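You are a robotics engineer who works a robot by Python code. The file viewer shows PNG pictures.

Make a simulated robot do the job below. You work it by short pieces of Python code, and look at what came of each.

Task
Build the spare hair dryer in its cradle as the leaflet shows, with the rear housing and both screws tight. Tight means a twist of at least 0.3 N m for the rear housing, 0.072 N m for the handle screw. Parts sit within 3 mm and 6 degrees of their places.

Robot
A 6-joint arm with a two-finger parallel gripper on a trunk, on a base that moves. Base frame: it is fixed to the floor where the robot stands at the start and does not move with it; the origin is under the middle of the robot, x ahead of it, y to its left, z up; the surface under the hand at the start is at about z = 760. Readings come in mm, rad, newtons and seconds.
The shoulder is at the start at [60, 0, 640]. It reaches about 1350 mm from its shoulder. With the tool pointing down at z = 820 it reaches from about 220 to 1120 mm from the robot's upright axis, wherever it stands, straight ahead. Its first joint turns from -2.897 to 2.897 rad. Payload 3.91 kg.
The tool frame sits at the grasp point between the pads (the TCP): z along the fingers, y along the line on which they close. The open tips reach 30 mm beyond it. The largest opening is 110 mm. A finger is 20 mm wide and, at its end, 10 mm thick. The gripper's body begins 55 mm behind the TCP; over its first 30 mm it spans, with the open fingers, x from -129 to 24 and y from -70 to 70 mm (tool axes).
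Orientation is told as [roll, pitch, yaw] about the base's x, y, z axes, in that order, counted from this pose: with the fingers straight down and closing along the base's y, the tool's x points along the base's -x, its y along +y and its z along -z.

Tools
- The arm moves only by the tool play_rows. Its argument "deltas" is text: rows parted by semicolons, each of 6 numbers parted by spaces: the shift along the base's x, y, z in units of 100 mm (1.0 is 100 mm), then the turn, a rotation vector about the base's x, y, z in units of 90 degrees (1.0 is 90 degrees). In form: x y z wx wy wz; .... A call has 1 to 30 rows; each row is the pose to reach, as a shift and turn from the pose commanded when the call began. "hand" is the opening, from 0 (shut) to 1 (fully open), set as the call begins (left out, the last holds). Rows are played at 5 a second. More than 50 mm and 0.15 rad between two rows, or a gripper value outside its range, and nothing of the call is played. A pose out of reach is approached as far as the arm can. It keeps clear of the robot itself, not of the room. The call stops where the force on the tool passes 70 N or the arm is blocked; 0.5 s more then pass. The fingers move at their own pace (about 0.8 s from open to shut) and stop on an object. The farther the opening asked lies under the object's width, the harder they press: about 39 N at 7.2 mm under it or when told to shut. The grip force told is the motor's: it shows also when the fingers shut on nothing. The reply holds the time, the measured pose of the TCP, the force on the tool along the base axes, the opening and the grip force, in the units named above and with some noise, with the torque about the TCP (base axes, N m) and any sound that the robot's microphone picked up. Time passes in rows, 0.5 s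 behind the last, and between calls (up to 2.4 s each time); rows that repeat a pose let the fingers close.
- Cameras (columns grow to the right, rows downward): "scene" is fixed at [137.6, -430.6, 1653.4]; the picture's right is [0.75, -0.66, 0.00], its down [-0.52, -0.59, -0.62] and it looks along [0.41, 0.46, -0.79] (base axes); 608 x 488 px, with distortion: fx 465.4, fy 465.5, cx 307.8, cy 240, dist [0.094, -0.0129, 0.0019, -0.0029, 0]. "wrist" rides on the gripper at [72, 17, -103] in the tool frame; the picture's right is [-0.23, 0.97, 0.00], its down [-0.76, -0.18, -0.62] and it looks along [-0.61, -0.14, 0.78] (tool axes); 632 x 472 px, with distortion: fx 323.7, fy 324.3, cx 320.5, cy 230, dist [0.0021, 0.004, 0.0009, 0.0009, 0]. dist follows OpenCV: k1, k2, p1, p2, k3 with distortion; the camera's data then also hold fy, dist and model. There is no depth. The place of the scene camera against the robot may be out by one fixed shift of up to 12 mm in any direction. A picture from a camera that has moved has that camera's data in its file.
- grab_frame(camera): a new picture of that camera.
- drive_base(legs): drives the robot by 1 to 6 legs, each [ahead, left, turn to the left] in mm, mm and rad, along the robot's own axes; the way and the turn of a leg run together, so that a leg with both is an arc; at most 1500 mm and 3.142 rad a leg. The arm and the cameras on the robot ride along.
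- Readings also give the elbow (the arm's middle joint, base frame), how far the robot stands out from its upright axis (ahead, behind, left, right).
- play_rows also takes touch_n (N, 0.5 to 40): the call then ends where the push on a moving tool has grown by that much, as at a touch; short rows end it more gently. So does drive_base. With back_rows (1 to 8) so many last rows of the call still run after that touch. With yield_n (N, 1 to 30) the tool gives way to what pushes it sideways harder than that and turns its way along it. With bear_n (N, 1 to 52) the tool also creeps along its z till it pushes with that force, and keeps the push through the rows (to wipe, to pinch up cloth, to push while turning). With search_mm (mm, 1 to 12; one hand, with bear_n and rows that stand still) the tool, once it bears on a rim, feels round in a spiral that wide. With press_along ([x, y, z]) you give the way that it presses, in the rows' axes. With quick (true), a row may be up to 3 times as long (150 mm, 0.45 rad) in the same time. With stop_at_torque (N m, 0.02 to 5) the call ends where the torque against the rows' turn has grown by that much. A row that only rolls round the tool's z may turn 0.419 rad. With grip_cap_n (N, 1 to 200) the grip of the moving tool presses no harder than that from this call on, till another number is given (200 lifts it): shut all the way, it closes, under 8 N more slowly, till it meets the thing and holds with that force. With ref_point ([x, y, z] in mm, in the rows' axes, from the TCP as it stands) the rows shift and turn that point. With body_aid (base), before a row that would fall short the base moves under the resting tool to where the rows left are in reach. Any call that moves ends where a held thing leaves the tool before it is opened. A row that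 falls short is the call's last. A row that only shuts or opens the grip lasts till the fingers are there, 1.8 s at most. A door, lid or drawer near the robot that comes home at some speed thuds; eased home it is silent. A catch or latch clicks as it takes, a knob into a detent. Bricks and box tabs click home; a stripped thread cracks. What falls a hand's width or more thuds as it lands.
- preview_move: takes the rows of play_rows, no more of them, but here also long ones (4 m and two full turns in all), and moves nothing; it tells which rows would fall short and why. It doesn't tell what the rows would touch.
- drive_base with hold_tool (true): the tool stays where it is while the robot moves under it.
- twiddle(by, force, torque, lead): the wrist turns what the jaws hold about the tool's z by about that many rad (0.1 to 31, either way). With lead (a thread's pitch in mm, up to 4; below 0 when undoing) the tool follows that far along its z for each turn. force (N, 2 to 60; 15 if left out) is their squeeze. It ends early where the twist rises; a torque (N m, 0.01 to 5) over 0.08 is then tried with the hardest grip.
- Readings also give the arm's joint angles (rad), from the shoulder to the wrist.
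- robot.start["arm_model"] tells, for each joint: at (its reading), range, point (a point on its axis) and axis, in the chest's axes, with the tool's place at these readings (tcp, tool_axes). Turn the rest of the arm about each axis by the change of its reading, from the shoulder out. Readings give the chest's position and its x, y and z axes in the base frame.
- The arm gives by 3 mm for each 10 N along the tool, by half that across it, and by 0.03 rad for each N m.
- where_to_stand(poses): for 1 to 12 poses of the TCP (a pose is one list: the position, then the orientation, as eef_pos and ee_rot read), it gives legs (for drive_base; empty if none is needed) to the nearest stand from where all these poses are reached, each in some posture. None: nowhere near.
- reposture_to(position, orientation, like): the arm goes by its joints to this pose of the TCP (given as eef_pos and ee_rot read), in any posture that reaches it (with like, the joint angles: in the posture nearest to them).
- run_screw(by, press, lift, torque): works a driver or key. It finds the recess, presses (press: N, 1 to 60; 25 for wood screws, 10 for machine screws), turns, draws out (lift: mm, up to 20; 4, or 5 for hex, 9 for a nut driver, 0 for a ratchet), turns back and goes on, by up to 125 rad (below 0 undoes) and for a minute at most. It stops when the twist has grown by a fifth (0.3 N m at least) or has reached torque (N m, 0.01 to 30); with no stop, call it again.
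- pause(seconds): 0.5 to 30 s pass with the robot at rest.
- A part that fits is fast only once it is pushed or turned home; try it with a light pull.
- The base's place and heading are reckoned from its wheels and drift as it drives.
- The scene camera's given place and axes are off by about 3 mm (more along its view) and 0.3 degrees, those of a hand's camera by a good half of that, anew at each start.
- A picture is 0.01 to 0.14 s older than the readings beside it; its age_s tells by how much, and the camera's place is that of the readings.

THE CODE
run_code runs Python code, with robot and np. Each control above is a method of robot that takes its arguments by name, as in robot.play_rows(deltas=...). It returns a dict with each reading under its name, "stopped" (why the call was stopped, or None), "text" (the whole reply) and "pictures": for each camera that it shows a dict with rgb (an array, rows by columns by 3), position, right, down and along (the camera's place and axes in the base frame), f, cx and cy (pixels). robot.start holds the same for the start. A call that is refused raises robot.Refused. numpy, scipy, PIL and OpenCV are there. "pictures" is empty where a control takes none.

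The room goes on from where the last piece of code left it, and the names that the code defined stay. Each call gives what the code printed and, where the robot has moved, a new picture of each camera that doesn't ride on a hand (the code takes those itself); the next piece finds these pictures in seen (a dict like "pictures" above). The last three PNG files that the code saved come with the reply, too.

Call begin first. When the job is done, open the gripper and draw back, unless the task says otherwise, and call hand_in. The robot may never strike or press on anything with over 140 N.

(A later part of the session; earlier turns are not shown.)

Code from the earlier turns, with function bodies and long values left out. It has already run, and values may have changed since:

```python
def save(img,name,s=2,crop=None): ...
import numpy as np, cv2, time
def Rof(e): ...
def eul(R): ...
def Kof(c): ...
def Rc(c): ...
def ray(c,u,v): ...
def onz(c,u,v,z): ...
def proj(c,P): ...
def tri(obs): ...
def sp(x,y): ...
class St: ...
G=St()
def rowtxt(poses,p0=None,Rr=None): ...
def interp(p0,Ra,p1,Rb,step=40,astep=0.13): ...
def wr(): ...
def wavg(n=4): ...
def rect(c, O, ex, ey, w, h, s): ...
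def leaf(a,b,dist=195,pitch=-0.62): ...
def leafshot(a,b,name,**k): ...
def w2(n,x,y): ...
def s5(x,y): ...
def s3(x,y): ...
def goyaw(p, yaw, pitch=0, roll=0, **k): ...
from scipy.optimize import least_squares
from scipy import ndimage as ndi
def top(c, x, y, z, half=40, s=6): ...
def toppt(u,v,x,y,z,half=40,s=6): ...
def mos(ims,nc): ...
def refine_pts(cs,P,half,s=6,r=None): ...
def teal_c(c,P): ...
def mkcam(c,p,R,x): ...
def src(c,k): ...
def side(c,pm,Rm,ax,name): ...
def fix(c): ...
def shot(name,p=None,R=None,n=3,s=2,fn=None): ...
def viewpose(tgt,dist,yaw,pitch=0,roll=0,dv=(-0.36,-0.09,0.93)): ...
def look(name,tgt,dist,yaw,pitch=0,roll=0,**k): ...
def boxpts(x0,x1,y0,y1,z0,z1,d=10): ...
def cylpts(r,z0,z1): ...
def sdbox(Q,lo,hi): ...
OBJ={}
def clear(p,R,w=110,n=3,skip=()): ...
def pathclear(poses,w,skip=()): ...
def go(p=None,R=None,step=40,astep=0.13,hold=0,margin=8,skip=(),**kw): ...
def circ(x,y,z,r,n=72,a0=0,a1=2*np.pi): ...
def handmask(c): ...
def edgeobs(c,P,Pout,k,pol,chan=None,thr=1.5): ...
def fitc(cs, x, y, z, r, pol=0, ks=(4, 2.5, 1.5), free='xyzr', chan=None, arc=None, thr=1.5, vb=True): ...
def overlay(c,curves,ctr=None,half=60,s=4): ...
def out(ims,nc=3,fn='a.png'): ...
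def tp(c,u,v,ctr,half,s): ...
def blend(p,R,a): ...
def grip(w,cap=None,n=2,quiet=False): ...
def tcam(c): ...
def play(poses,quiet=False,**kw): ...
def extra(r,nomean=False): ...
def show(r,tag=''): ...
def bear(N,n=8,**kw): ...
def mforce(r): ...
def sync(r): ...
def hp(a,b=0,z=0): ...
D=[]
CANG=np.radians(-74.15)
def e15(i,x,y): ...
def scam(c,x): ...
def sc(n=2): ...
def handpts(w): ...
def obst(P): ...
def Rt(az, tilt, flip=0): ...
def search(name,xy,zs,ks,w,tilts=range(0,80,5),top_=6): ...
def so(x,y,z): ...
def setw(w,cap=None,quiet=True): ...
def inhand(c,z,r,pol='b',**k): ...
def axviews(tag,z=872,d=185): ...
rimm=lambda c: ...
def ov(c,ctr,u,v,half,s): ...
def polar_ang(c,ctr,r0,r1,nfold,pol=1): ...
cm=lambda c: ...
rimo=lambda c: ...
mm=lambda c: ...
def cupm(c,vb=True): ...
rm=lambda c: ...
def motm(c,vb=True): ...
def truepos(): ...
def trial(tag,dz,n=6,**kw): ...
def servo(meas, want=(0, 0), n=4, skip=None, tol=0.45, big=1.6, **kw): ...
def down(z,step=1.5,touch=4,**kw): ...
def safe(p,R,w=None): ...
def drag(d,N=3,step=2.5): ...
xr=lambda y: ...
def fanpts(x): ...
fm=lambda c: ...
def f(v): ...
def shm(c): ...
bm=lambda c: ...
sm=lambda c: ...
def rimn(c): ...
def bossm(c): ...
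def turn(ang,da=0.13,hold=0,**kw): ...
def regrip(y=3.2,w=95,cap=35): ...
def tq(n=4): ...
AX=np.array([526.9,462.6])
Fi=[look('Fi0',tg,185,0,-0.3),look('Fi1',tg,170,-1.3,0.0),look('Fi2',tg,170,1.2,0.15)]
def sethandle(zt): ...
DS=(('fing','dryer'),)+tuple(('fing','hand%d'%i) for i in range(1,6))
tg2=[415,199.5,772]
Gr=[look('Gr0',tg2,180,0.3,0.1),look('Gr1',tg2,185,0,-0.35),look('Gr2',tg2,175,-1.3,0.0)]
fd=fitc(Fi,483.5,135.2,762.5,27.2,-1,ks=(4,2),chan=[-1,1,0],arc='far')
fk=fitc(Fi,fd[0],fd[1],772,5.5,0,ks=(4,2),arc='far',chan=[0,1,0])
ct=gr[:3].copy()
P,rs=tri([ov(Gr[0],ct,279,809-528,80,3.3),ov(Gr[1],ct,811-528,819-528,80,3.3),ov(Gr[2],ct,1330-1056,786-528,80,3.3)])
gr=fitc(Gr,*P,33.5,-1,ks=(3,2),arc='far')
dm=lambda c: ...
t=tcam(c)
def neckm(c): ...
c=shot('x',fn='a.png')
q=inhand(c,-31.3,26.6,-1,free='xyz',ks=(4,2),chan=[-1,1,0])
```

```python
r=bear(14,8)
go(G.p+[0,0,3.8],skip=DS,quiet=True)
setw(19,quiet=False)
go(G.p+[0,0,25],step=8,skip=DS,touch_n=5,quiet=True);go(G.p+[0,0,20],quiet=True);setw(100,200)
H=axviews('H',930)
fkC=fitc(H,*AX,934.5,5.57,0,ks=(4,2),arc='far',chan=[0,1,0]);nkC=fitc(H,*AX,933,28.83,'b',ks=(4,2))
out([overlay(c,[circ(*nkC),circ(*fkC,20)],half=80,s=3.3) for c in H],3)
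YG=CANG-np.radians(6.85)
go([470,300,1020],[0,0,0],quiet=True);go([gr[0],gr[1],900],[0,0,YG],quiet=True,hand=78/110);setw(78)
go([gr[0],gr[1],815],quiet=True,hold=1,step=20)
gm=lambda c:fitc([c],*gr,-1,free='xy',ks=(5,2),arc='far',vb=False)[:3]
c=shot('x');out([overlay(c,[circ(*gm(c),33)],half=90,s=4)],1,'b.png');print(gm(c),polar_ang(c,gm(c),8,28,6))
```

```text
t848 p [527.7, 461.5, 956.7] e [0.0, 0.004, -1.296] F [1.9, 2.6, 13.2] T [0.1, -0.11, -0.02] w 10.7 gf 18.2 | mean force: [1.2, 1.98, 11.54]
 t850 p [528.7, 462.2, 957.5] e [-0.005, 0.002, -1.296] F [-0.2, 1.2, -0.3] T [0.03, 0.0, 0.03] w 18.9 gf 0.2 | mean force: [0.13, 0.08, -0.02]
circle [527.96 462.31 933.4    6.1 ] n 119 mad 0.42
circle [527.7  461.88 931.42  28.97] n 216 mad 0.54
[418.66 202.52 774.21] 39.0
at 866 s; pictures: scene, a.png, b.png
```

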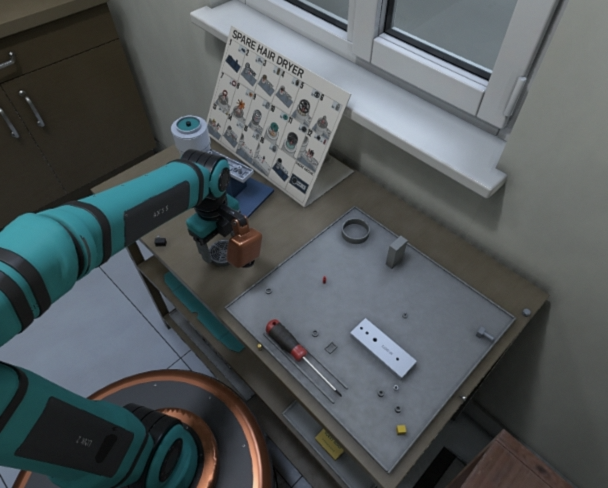

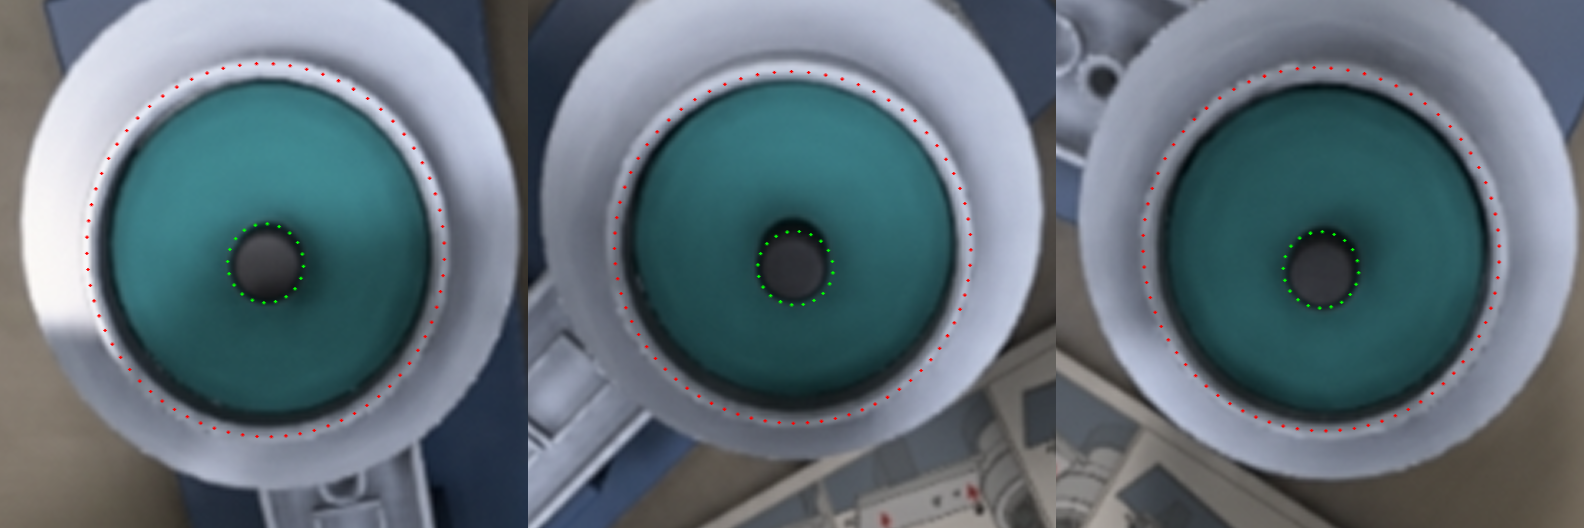

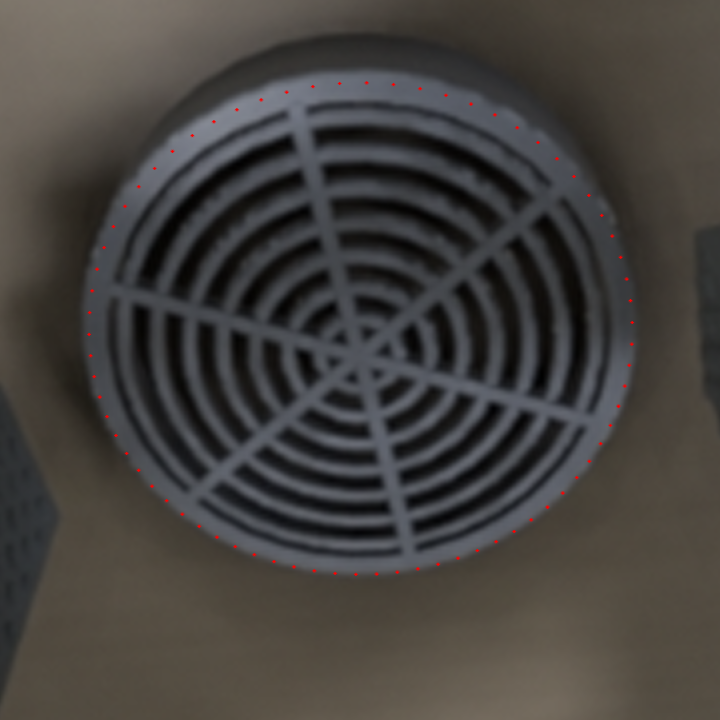

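```python
gd=fitc(Gr+[c],gr[0],gr[1],774.2,30.6,'d',ks=(2,1.5));g0=gd.copy()
gm=lambda c:fitc([c],*fitc([c],*gr,-1,free='xy',ks=(5,2),arc='far',vb=False)[:2],gd[2],gd[3],'d',free='xy',ks=(1.5,1.5),vb=False)[:3]
c,d=servo(gm,n=3)
r=down(793.5,step=2.5,touch=3)
c=shot('x');d=c['R'].T@(gm(c)-c['P']);print(d)
grip(0,35,n=6)
r=go(G.p+[0,0,12],step=4,touch_n=8,quiet=True);go(G.p+[0,0,60],quiet=True)
c=shot('Gr6',fn='a.png');t=tcam(c)
q=inhand(c,-d[2],gd[3],'d',free='xyz',ks=(2,1.5));qg=q.copy();print(polar_ang(t,q[:3],8,24,6))
out([overlay(t,[circ(*q)],half=95,s=4.5)],1,'b.png')
```

```text
circle [418.56 202.88 773.66  30.05] n 280 mad 0.39
  servo [-2.25  0.33 40.37] [ 4.88  0.58 41.68] [-3.46 -1.43 40.63] [-1.33  0.88 40.92] [-0.82  0.84 40.83] [-0.3   0.78 40.85]
 t871 p [419.3, 201.1, 792.6] e [-0.002, 0.0, -1.41] F [0.2, 0.3, -0.6] T [-0.03, -0.04, -0.03] w 77.8 gf 0.0 | 
[ 1.21 -0.62 18.12]
 t873 p [420.2, 200.9, 793.1] e [-0.004, -0.004, -1.409] F [-0.2, 0.1, 0.4] T [0.02, 0.03, -0.01] w 65.3 gf 35.1 | mean force: [-0.05, 0.05, -0.07]
circle [  1.84  -0.27 -21.76  30.05] n 34 mad 0.29
0.5
at 875 s; pictures: scene, a.png, b.png
```

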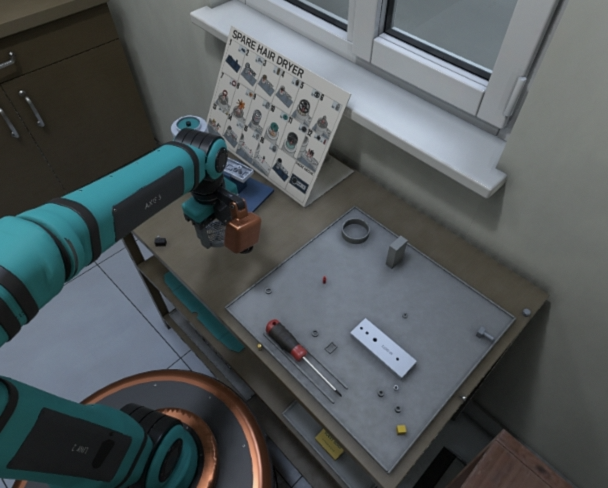

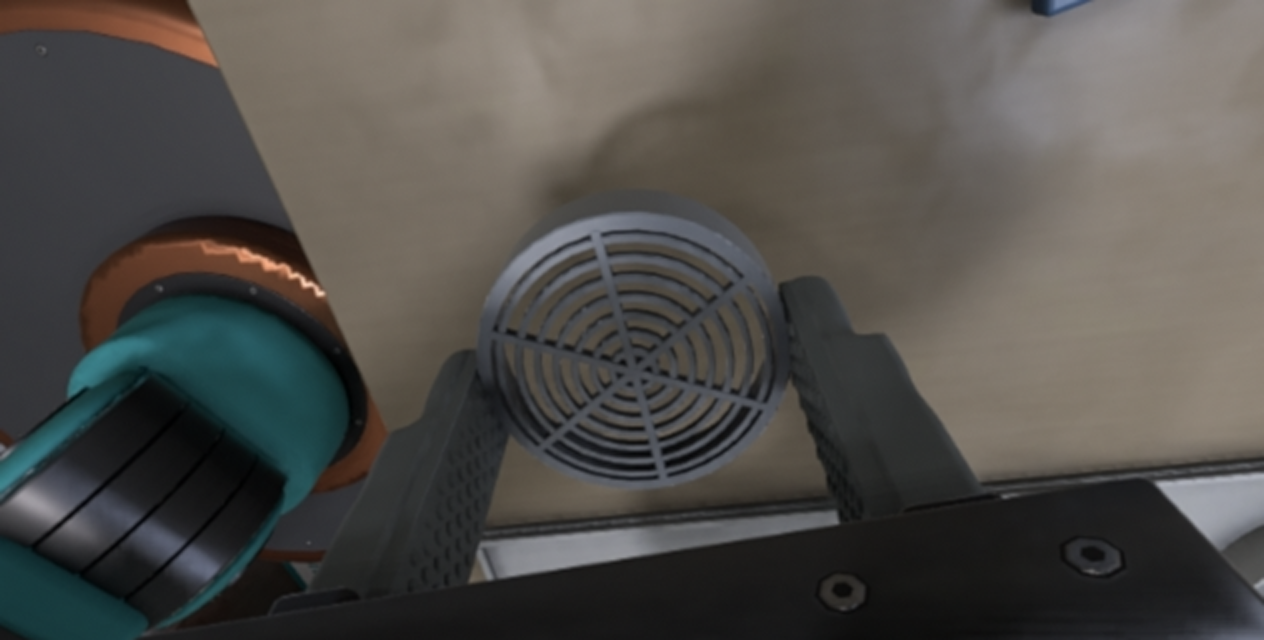

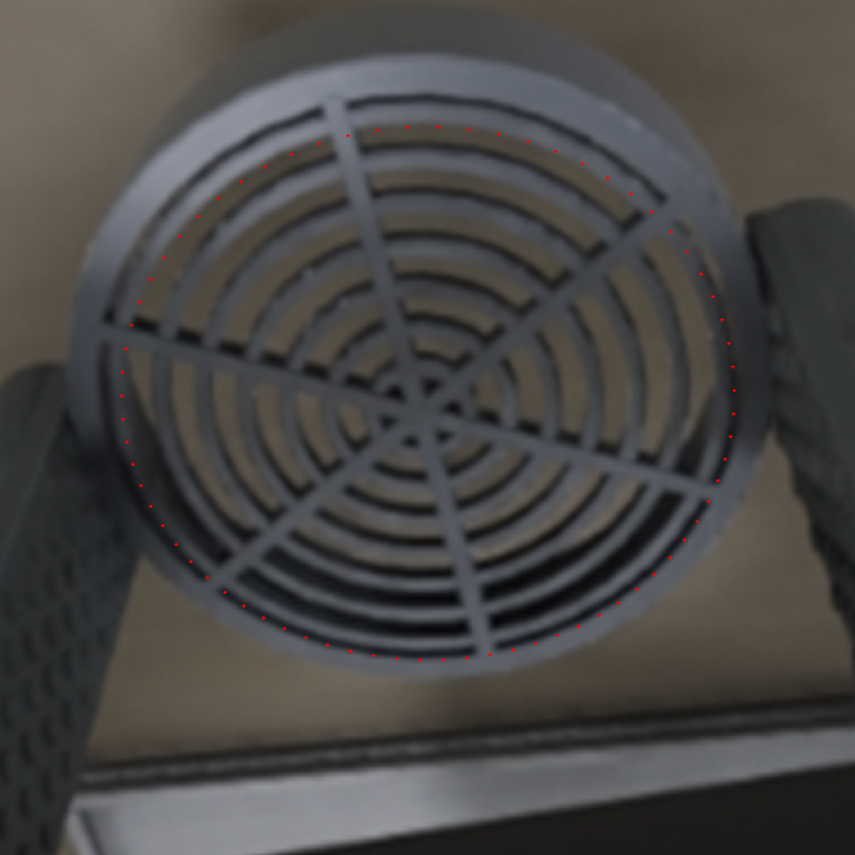

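```python
Pc=onz(*ov(t,qg[:3],420,414,95,4.5),-18.8);print(Pc)
q=fitc([t],Pc[0],Pc[1],-18.8,33.4,0,free='xyr',ks=(2,1.5));print(polar_ang(t,Pc,8,24,6))
wantG=np.array([-(Pc[0]+q[0])/2,(Pc[1]+q[1])/2]);print(wantG)
AX=np.array([527.3,462.2])
go([420,200,1020],quiet=True);go([*AX,1020],[0,0,CANG],quiet=True);go([*AX,972],quiet=True,hold=1,step=15,skip=DS)
def shoum(c):
    q=fitc([c],*AX,923.6,42.2,-1,free='xy',ks=(4,2),vb=False,arc='near');c['q']=q;return np.r_[q[:2],932.6]
c,d=servo(shoum,want=wantG,n=4);print(c['q'])
out([overlay(c,[circ(*c['q']),circ(*c['q'][:2],932.6,30)],half=110,s=4)],1,'b.png')
r=down(950,step=1.2,touch=4)
c=shot('x',fn='a.png');print(c['P'],c['R'].T@(shoum(c)-c['P']))
```

```text
[ -1.53  -0.2  -18.8 ]
circle [ -1.63  -0.12 -18.8   33.62] n 48 mad 0.25
0.0
[ 1.58 -0.16]
  servo [ 2.08  0.8  39.09] [ 0.61 -0.18 38.97] [ 0.46 -0.14 38.92] [ 1.79 -0.25 40.33]
[527.24 462.46 923.6   42.2 ]
 t885 p [528.2, 462.3, 965.1] e [0.0, 0.001, -1.299] F [0.2, 0.0, 0.3] T [0.01, 0.0, -0.01] w 65.3 gf 34.2 | stopped in row 11: TOUCH
[528.15 462.13 965.16] [ 0.36 -0.87 32.56]
at 885 s; pictures: scene, b.png, a.png
```

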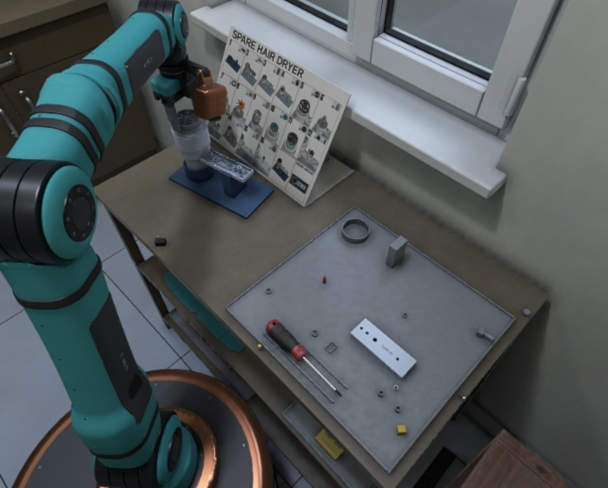

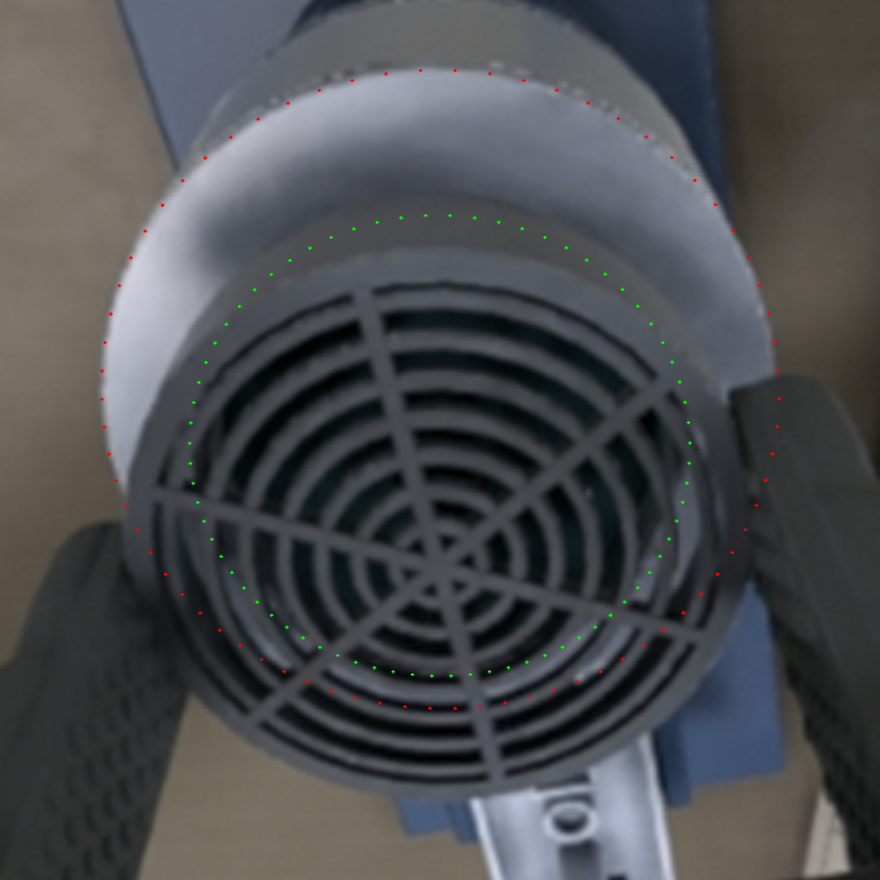

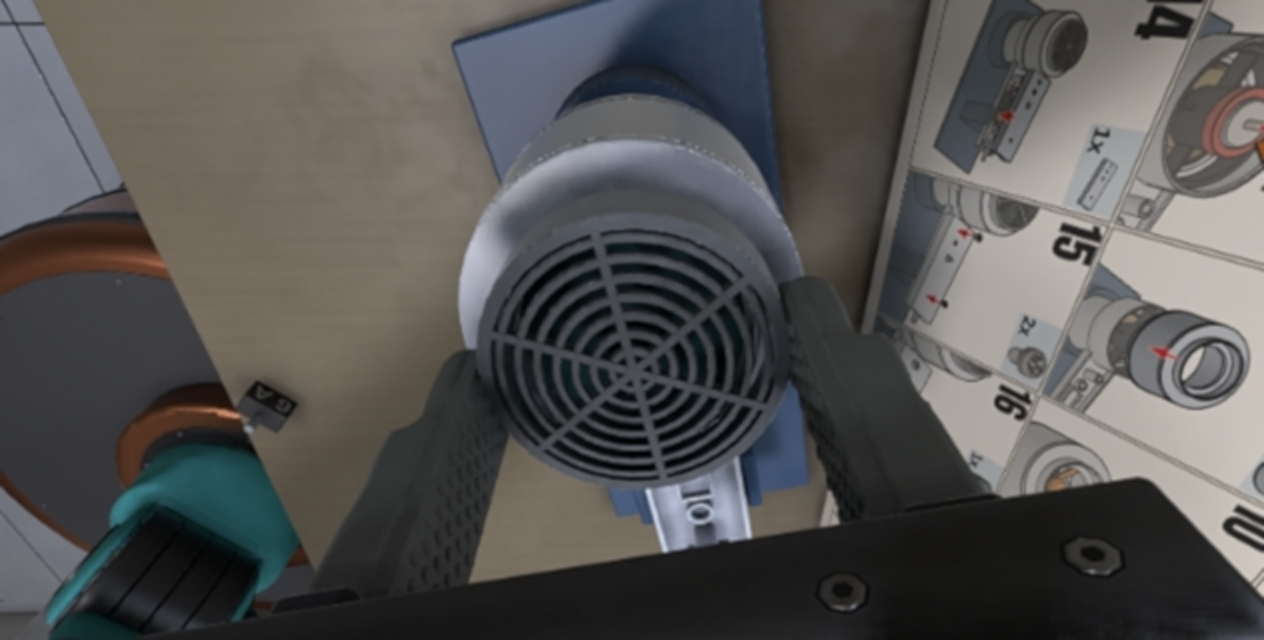

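```python
go(G.p+G.R@np.array([-1.0,-0.6,-0.7]),quiet=True,hold=1,skip=DS)
c=shot('x');print(c['R'].T@(shoum(c)-c['P']))
r=bear(20,5,search_mm=2.5)
c=shot('x',fn='a.png');print(c['P'],c['R'].T@(shoum(c)-c['P']))
```

```text
[ 1.27  0.29 32.41]
 t888 p [528.4, 459.8, 955.9] e [-0.005, 0.002, -1.297] F [-0.6, -0.3, 4.4] T [-0.05, 0.03, -0.01] w 65.3 gf 34.7 | mean force: [0.61, -0.34, 4.96] | the tool went since the first touch: [0.3, 0.2, 1.0] | heard: snap | stopped in row 5: it sank and bears again, or is held from two sides; the commanded pose is now the measured one
[528.51 461.81 955.89] [ 2.04  0.17 23.29]
at 888 s; pictures: scene, a.png
```

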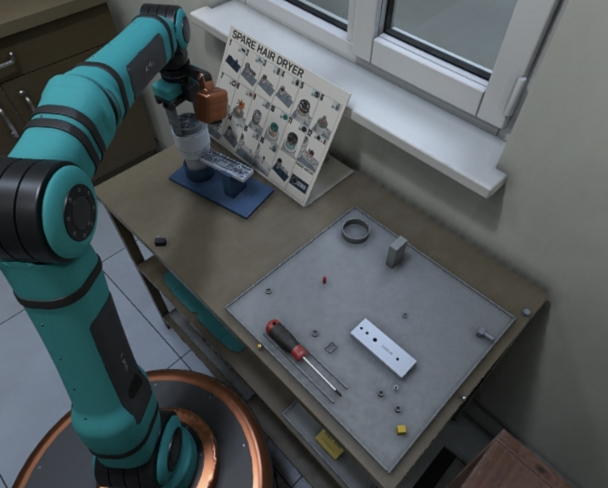

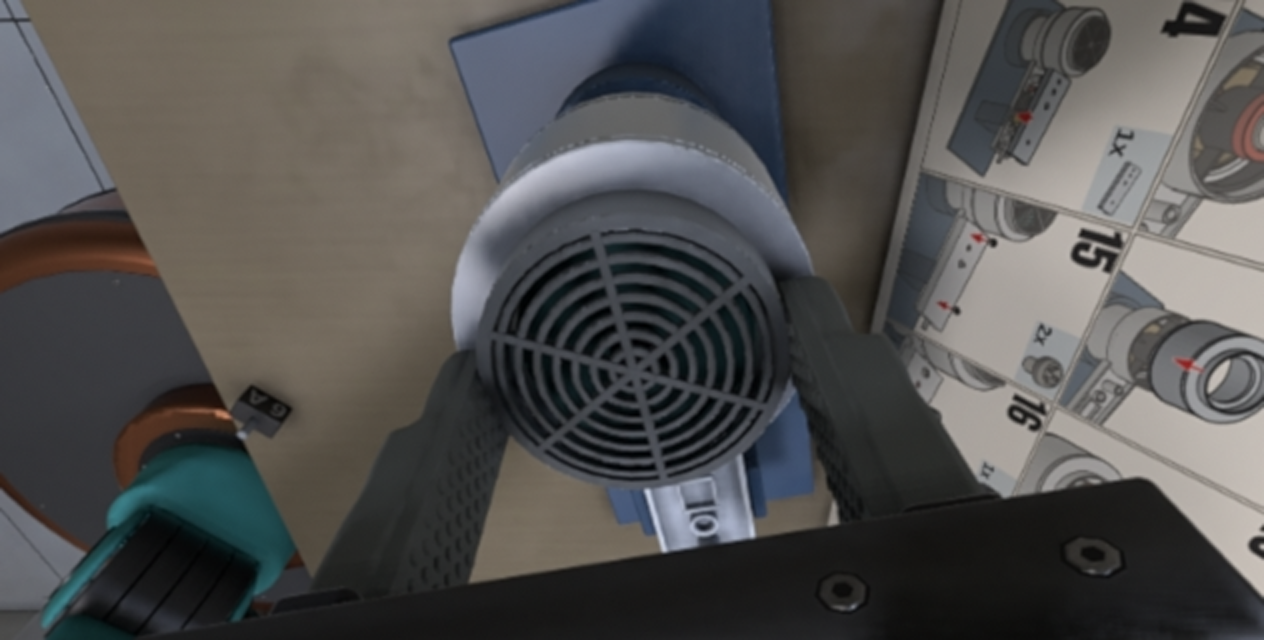

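```python
G.p=np.array(G.last['eef_pos']);G.R=Rof(G.last['ee_rot'])
r=bear(20,6)
go(G.p+[0,0,5.5],skip=DS,quiet=True)
setw(80,quiet=False)
go(G.p+[0,0,25],step=8,skip=DS,touch_n=5,quiet=True);go(G.p+[0,0,25],quiet=True);setw(110,200)
OBJ['dryer']=(*AX,43,925);OBJ['grille']=(*AX,34,938);DS=DS+(('fing','grille'),)
c=look('Gc',hp(0,0,935),180,CANG,0.15);q=fitc([c],*AX,937,33.6,-1,ks=(3,2),free='xyz');print(polar_ang(c,q[:3],8,26,6))
go(hp(110,-20,1000),[0,0,0],quiet=True)
YB=CANG+np.pi
HV=[]
for i,(a,d,yaw,pit) in enumerate([(115,165,0.28,0),(145,160,0.28,0.2),(125,165,1.1,-0.1),(100,185,YB,-0.25),(135,165,YB,-0.1),(125,175,2.4,-0.15)]):
    p,R=viewpose(hp(a,0,853),d,yaw,pit);print(clear(p,R,110,2))
    if clear(p,R,110,1)[0][0]>10:
        go(G.p+[0,0,0.1] if i==0 else np.r_[(G.p+p)[:2]/2,max(G.p[2],p[2])+25],R,quiet=True);HV.append(shot('HV%d'%i,p,R))
out([c['rgb'][:300] for c in HV],2)
```

```text
t889 p [528.2, 459.3, 956.0] e [-0.003, 0.002, -1.298] F [-1.3, -1.0, 20.4] T [-0.01, 0.08, -0.02] w 65.3 gf 34.7 | mean force: [-0.46, -1.08, 16.17]
 t891 p [528.6, 459.9, 957.2] e [-0.007, -0.001, -1.299] F [-0.2, 0.1, 0.3] T [0.0, -0.02, -0.01] w 80.0 gf 0.0 | mean force: [-0.24, -0.15, 0.34]
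circle [527.43 460.94 934.    33.6 ] n 47 mad 0.18
46.0
[(4.2, 'fing', 'dryer'), (5.3, 'fing', 'hand1')]
[(-3.6, 'fing', 'hand2'), (-2.6, 'fing', 'hand3')]
[(6.9, 'fing', 'hand2'), (7.4, 'fing', 'hand1')]
[(33.4, 'fing', 'hand3'), (36.2, 'fing', 'hand4')]
[(19.8, 'orange', 'grille'), (24.2, 'fing', 'hand4')]
[(19.7, 'fing', 'hand5'), (20.6, 'fing', 'hand2')]
at 907 s; pictures: scene, a.png
```

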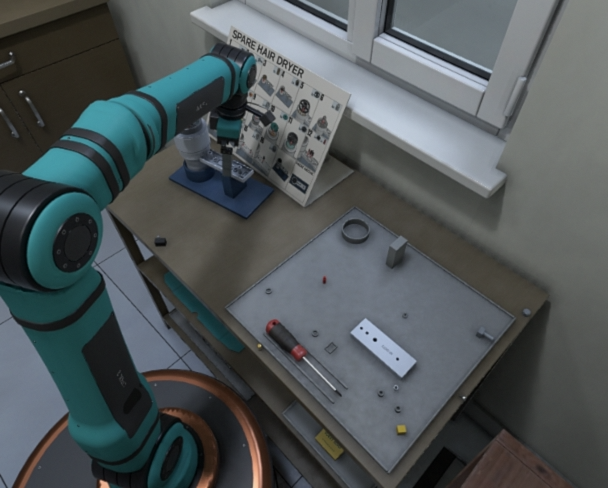

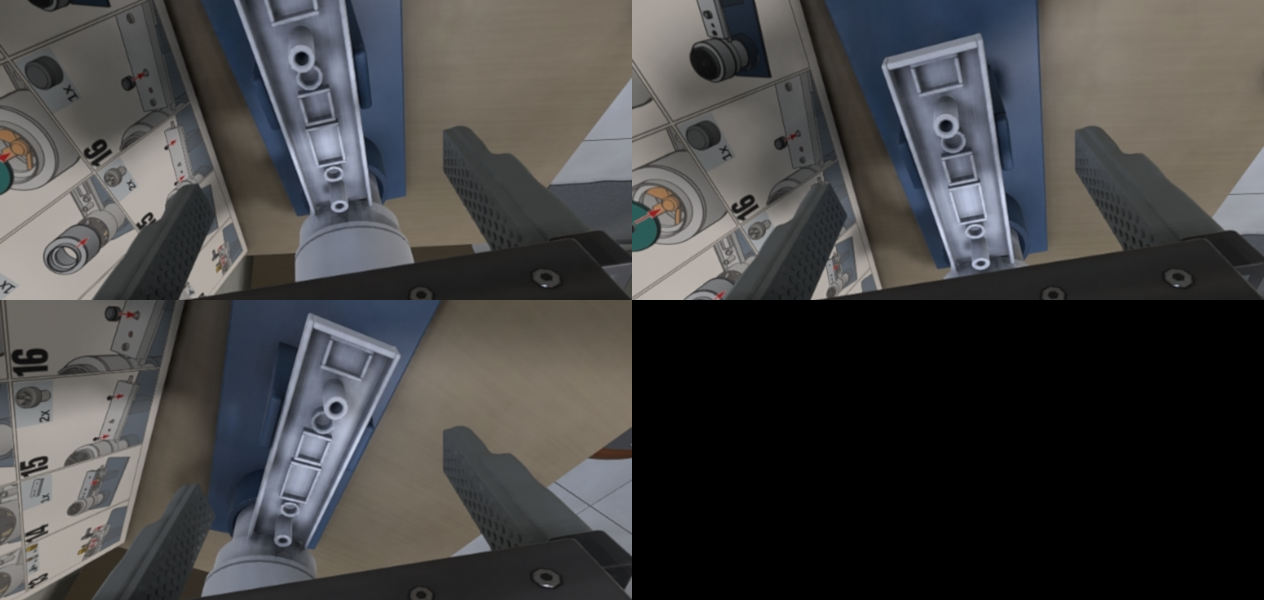

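```python
b1D=fitc(D,540.57,409.88,867.2,4.13,'b',ks=(2,1.5));b2D=fitc(D,566.28,319.8,866.8,4.13,'b',ks=(2,1.5))
def hframe(b1,b2):
    d=np.r_[b2[:2]-b1[:2],0];L=np.linalg.norm(d);d/=L;return np.r_[(b1[:2]+b2[:2])/2,0]-d*100.2,d,np.array([-d[1],d[0],0]),L
O_,d_,n_,L=hframe(b1D,b2D);print(O_,L)
def hloc(P,O=O_,d=d_,n=n_): return np.array([(P[:3]-O)@d,(P[:3]-O)@n,P[2]])
lr=fitc(D,*(O_+d_*68)[:2],852,5.3,'b',ks=(3,2,1.5));fr=fitc(D,*(O_+d_*131.5)[:2],852,5.3,'b',ks=(3,2,1.5))
print(hloc(b1D),hloc(b2D),hloc(lr),hloc(fr))
ims=[]
for c in (D[1],D[3],D[4],D[2]):
    im=rect(c,O_+d_*40+n_*26+[0,0,(lr[2]+fr[2])/2],d_,-n_,140,52,10).copy()
    for a in range(40,181,10): cv2.line(im,((a-40)*10,0),((a-40)*10,15),(255,255,0));cv2.putText(im,str(a),((a-40)*10+2,28),0,0.4,(255,255,0))
    ims.append(im)
out(ims[:2],1,'a.png');out(ims[2:],1,'b.png')
```

```text
circle [540.59 409.92 867.32   4.16] n 432 mad 0.26
circle [566.3  319.77 866.49   4.08] n 216 mad 0.25
[525.96 461.2    0.  ] 93.74145118620707
circle [544.72 395.09 852.32   5.39] n 432 mad 0.25
circle [561.66 334.68 852.9    5.41] n 283 mad 0.26
[ 53.33  -0.   867.32] [147.07  -0.   866.49] [ 68.72  -0.09 852.32] [131.46  -0.38 852.9 ]
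at 907 s; pictures: a.png, b.png
```

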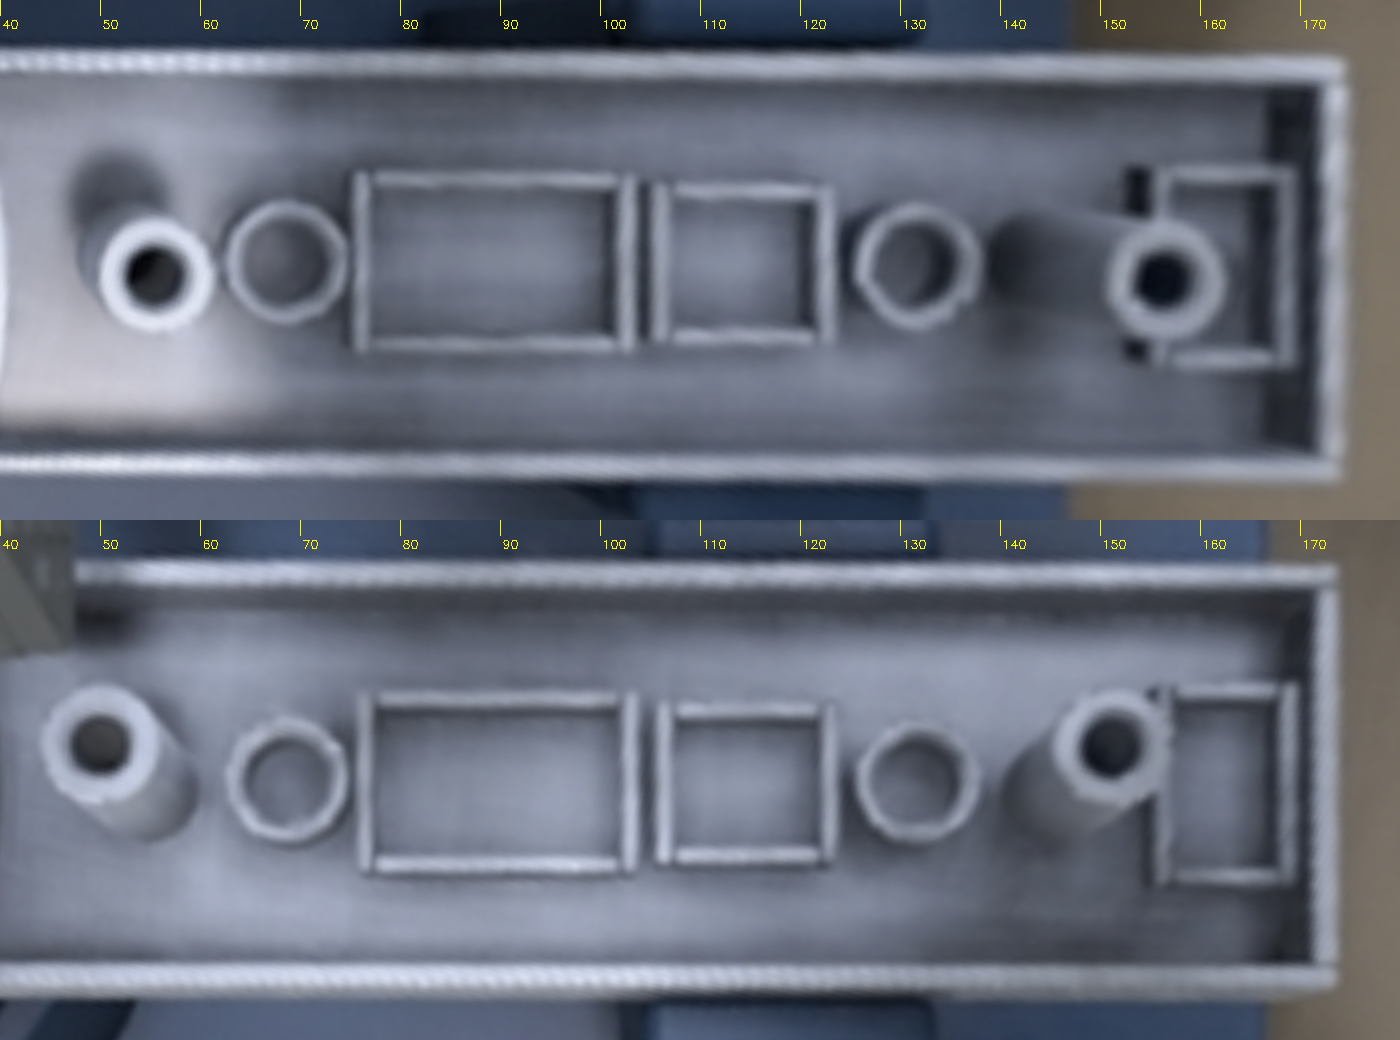

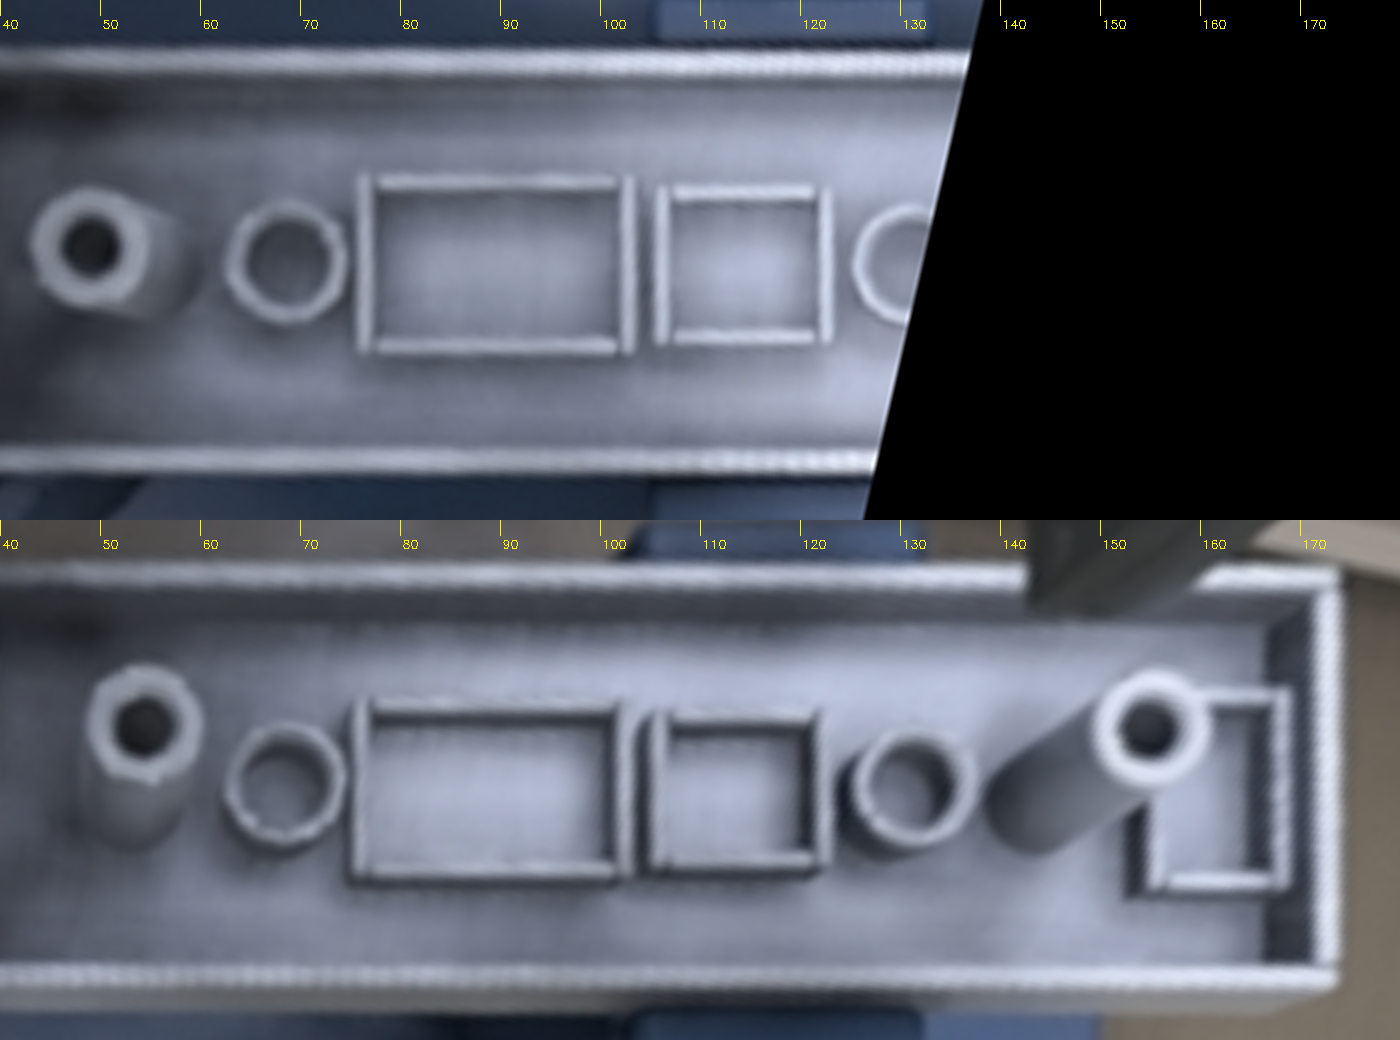

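```python
def seg(a0,b0,a1,b1,z,d=1.5):
    n=max(2,int(np.hypot(a1-a0,b1-b0)/d));t=np.linspace(0,1,n)[:,None]
    P=np.array([a0,b0,z])*(1-t)+np.array([a1,b1,z])*t;T=np.tile(np.array([a1-a0,b1-b0,0.])/np.hypot(a1-a0,b1-b0),(n,1));return P,T
def ring(a,b,z,r,n=20):
    t=np.linspace(0,2*np.pi,n,endpoint=False);return np.c_[a+r*np.cos(t),b+r*np.sin(t),np.full(n,z)],np.c_[-np.sin(t),np.cos(t),0*t]
def frame(a0,a1,b,z): 
    L=[seg(a0,-b+2,a0,b-2,z),seg(a1,-b+2,a1,b-2,z),seg(a0+2.5,b,a1-2.5,b,z),seg(a0+2.5,-b,a1-2.5,-b,z)];return np.vstack([l[0] for l in L]),np.vstack([l[1] for l in L])
HM={'b1':ring(53.3,0,867,4.13),'b2':ring(147.1,0,867,4.13),'lamp':ring(68.6,0,852.6,5.4),'fuse':ring(131.6,0,852.6,5.4),'sw':frame(76.3,102.8,8.2,852.6),'cap':frame(106.1,122.7,7.3,852.6),'rel':frame(156,168.6,9.3,852.6),'w1':seg(50,20.1,170,20.1,854.6,3),'w2':seg(50,-20.1,170,-20.1,854.6,3),'w3':seg(172.3,-17,172.3,17,854.6,2)}
def hxf(x,P): 
    c_,s_=np.cos(x[3]),np.sin(x[3]);P=np.atleast_2d(P);a=P[:,0]-100;return np.c_[x[0]+a*c_-P[:,1]*s_,x[1]+a*s_+P[:,1]*c_,P[:,2]+x[2]]
def lineobs(c,P,P2,k,pol,chan=None,thr=1.0,mask=None):
    uv=proj(c,P);t=proj(c,P2)-uv;nr=np.c_[t[:,1],-t[:,0]];nr/=np.linalg.norm(nr,axis=1)[:,None]+1e-9
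    g=(c['rgb'].astype(np.float32)@np.array(chan if chan is not None else [.3,.5,.2],np.float32))
    ss=np.arange(-k-1,k+1.01,0.25);X=uv[:,None,:]+ss[None,:,None]*nr[:,None,:]
    prof=ndi.map_coordinates(g,[X[...,1],X[...,0]],order=3,mode='nearest')
    if pol in('b','d'): d=-ndi.gaussian_filter1d(prof,4,axis=1,order=2)*16*(1 if pol=='b' else -1)
    else:
        d=ndi.gaussian_filter1d(prof,2,axis=1,order=1)*4;d=np.abs(d) if pol==0 else d*pol
    d[:,:4]=-9;d[:,-4:]=-9;j=d.argmax(1);st=d.max(1)
    hm=c.setdefault('hm',handmask(c));hm=hm if mask is None else hm|mask;ui=uv.round().astype(int)
    ok=(st>thr)&(j>4)&(j<len(ss)-5)&(ui[:,0]>3)&(ui[:,1]>3)&(ui[:,0]<g.shape[1]-4)&(ui[:,1]<g.shape[0]-4)
    ok[ok]&=~hm[ui[ok,1],ui[ok,0]]
    return ok,uv+ss[j][:,None]*nr,nr
def hullmask(c,Ps):
    m=np.zeros(c['rgb'].shape[:2],np.uint8)
    for P in Ps: cv2.fillConvexPoly(m,cv2.convexHull(proj(c,P).astype(np.float32)).astype(np.int32),1)
    return m>0
HX=np.r_[(O_+d_*100)[:2],0,np.arctan2(d_[1],d_[0])]
HOCC=[boxpts(142,152.3,-5.2,5.2,849,863,100)]; HUSE=set(HM)
def hfit(c,held=None,x0=None,vb=False,ks=(4,2.5,1.5),zs=0.6):
    x=(HX if x0 is None else x0).copy();xi=x.copy()
    keys=[k for k in HM if k in HUSE];P=np.vstack([HM[k][0] for k in keys]);T=np.vstack([HM[k][1] for k in keys]);isb=np.concatenate([[k in('b1','b2')]*len(HM[k][0]) for k in keys])
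    occ=[hxf(x,o) for o in HOCC[1:]]+([held@c['R'].T+c['P']] if held is not None else [])
    m=hullmask(c,occ)
    for k in ks:
        ok,e_,nr=lineobs(c,hxf(x,P),hxf(x,P+T*.3),k,'b',mask=m)
        f=lambda v:np.r_[((proj(c,hxf(v,P))-e_)*nr).sum(1)[ok],(v[2]-0)/zs*1.0,(v[3]-xi[3])/0.01]
        s=least_squares(f,x,loss='cauchy',f_scale=0.5,x_scale=[1,1,1,0.01]);x=s.x
    c['hx']=x;c['hp']=hxf(x,P)[ok]
    if vb: print('handle',x[:3],'ang %.2f'%np.degrees(x[3]),'n',ok.sum(),'mad %.2f'%np.median(np.abs(s.fun)),'axis',hxf(x,[0,0,0])[0,:2])
    return x
for c in D[1:5]: hfit(c,vb=True)
xs=[hfit(c,vb=True) for c in HV]
HX=np.mean(xs,0);HX[2]=0
out([overlay(c,[c['hp']],half=130,s=2) for c in HV],3)
```

```text
handle [553.16 364.81  -0.52] ang -74.39 n 272 mad 0.04 axis [526.26 461.13]
handle [553.71 364.8   -1.51] ang -74.27 n 262 mad 0.24 axis [526.61 461.06]
handle [553.5  364.95  -0.25] ang -74.23 n 276 mad 0.25 axis [526.31 461.18]
handle [553.17 365.11  -1.28] ang -74.31 n 174 mad 0.02 axis [526.12 461.38]
handle [553.44 366.37   1.41] ang -74.72 n 233 mad 0.08 axis [527.08 462.84]
handle [552.31 365.7    0.62] ang -74.78 n 235 mad 0.03 axis [526.06 462.19]
handle [552.34 366.2   -0.53] ang -74.67 n 257 mad 0.20 axis [525.9  462.64]
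at 907 s; pictures: a.png
```

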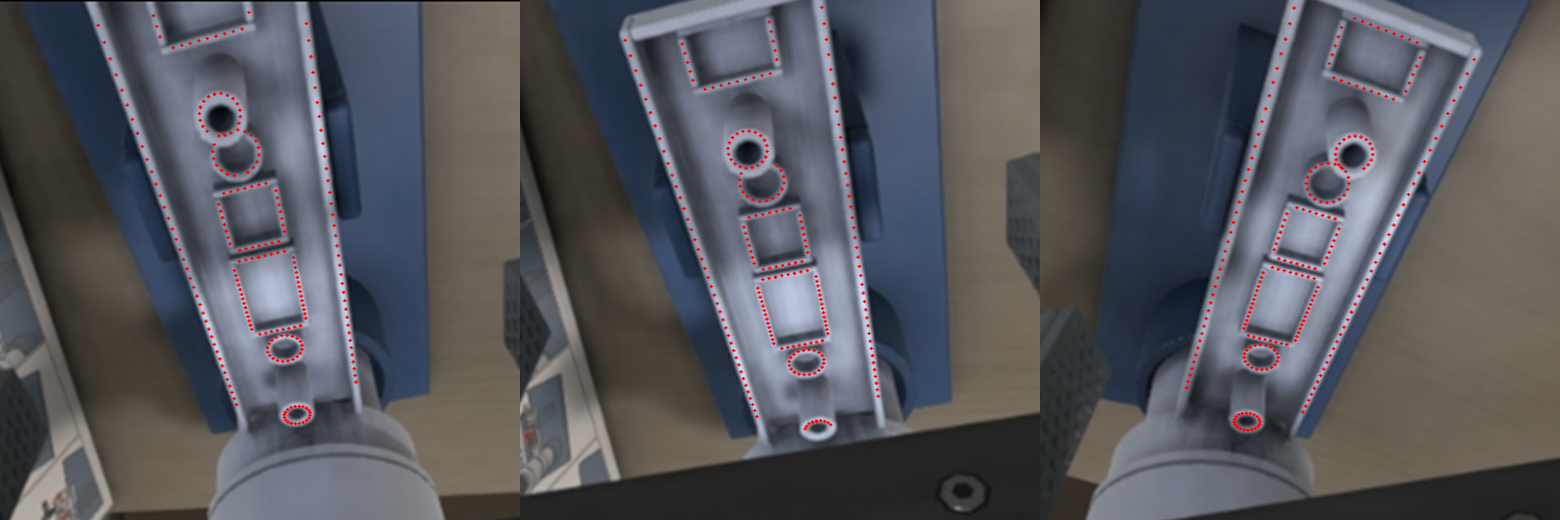

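```python
go(G.p+[0,0,70],quiet=True);go([440,300,1000],[0,0,1.0],quiet=True)
tg=[326,326,772]
print(clear(*viewpose(tg,160,0,0.1)))
Sw=[look('Sw0',tg,165,0,0.15),look('Sw1',tg,160,-1.3,-0.3),look('Sw2',tg,165,1.3,-0.3)]
go(G.p+[0,0,60],quiet=True);go([450,100,930],[0,0,0],quiet=True)
tg2=[542,-13,776]
La=[look('La0',tg2,170,0,-0.5),look('La1',tg2,160,-1.3,0.0),look('La2',tg2,160,1.3,-0.3)]
out([overlay(c,[np.array([tg])],half=45,s=6) for c in Sw]+[overlay(c,[np.array([tg2])],half=45,s=6) for c in La],3)
```

```text
[(25.1, 'fing', 'table'), (46.5, 'orange', 'post'), (46.6, 'orange', 'hand3')]
at 935 s; pictures: scene, a.png
```

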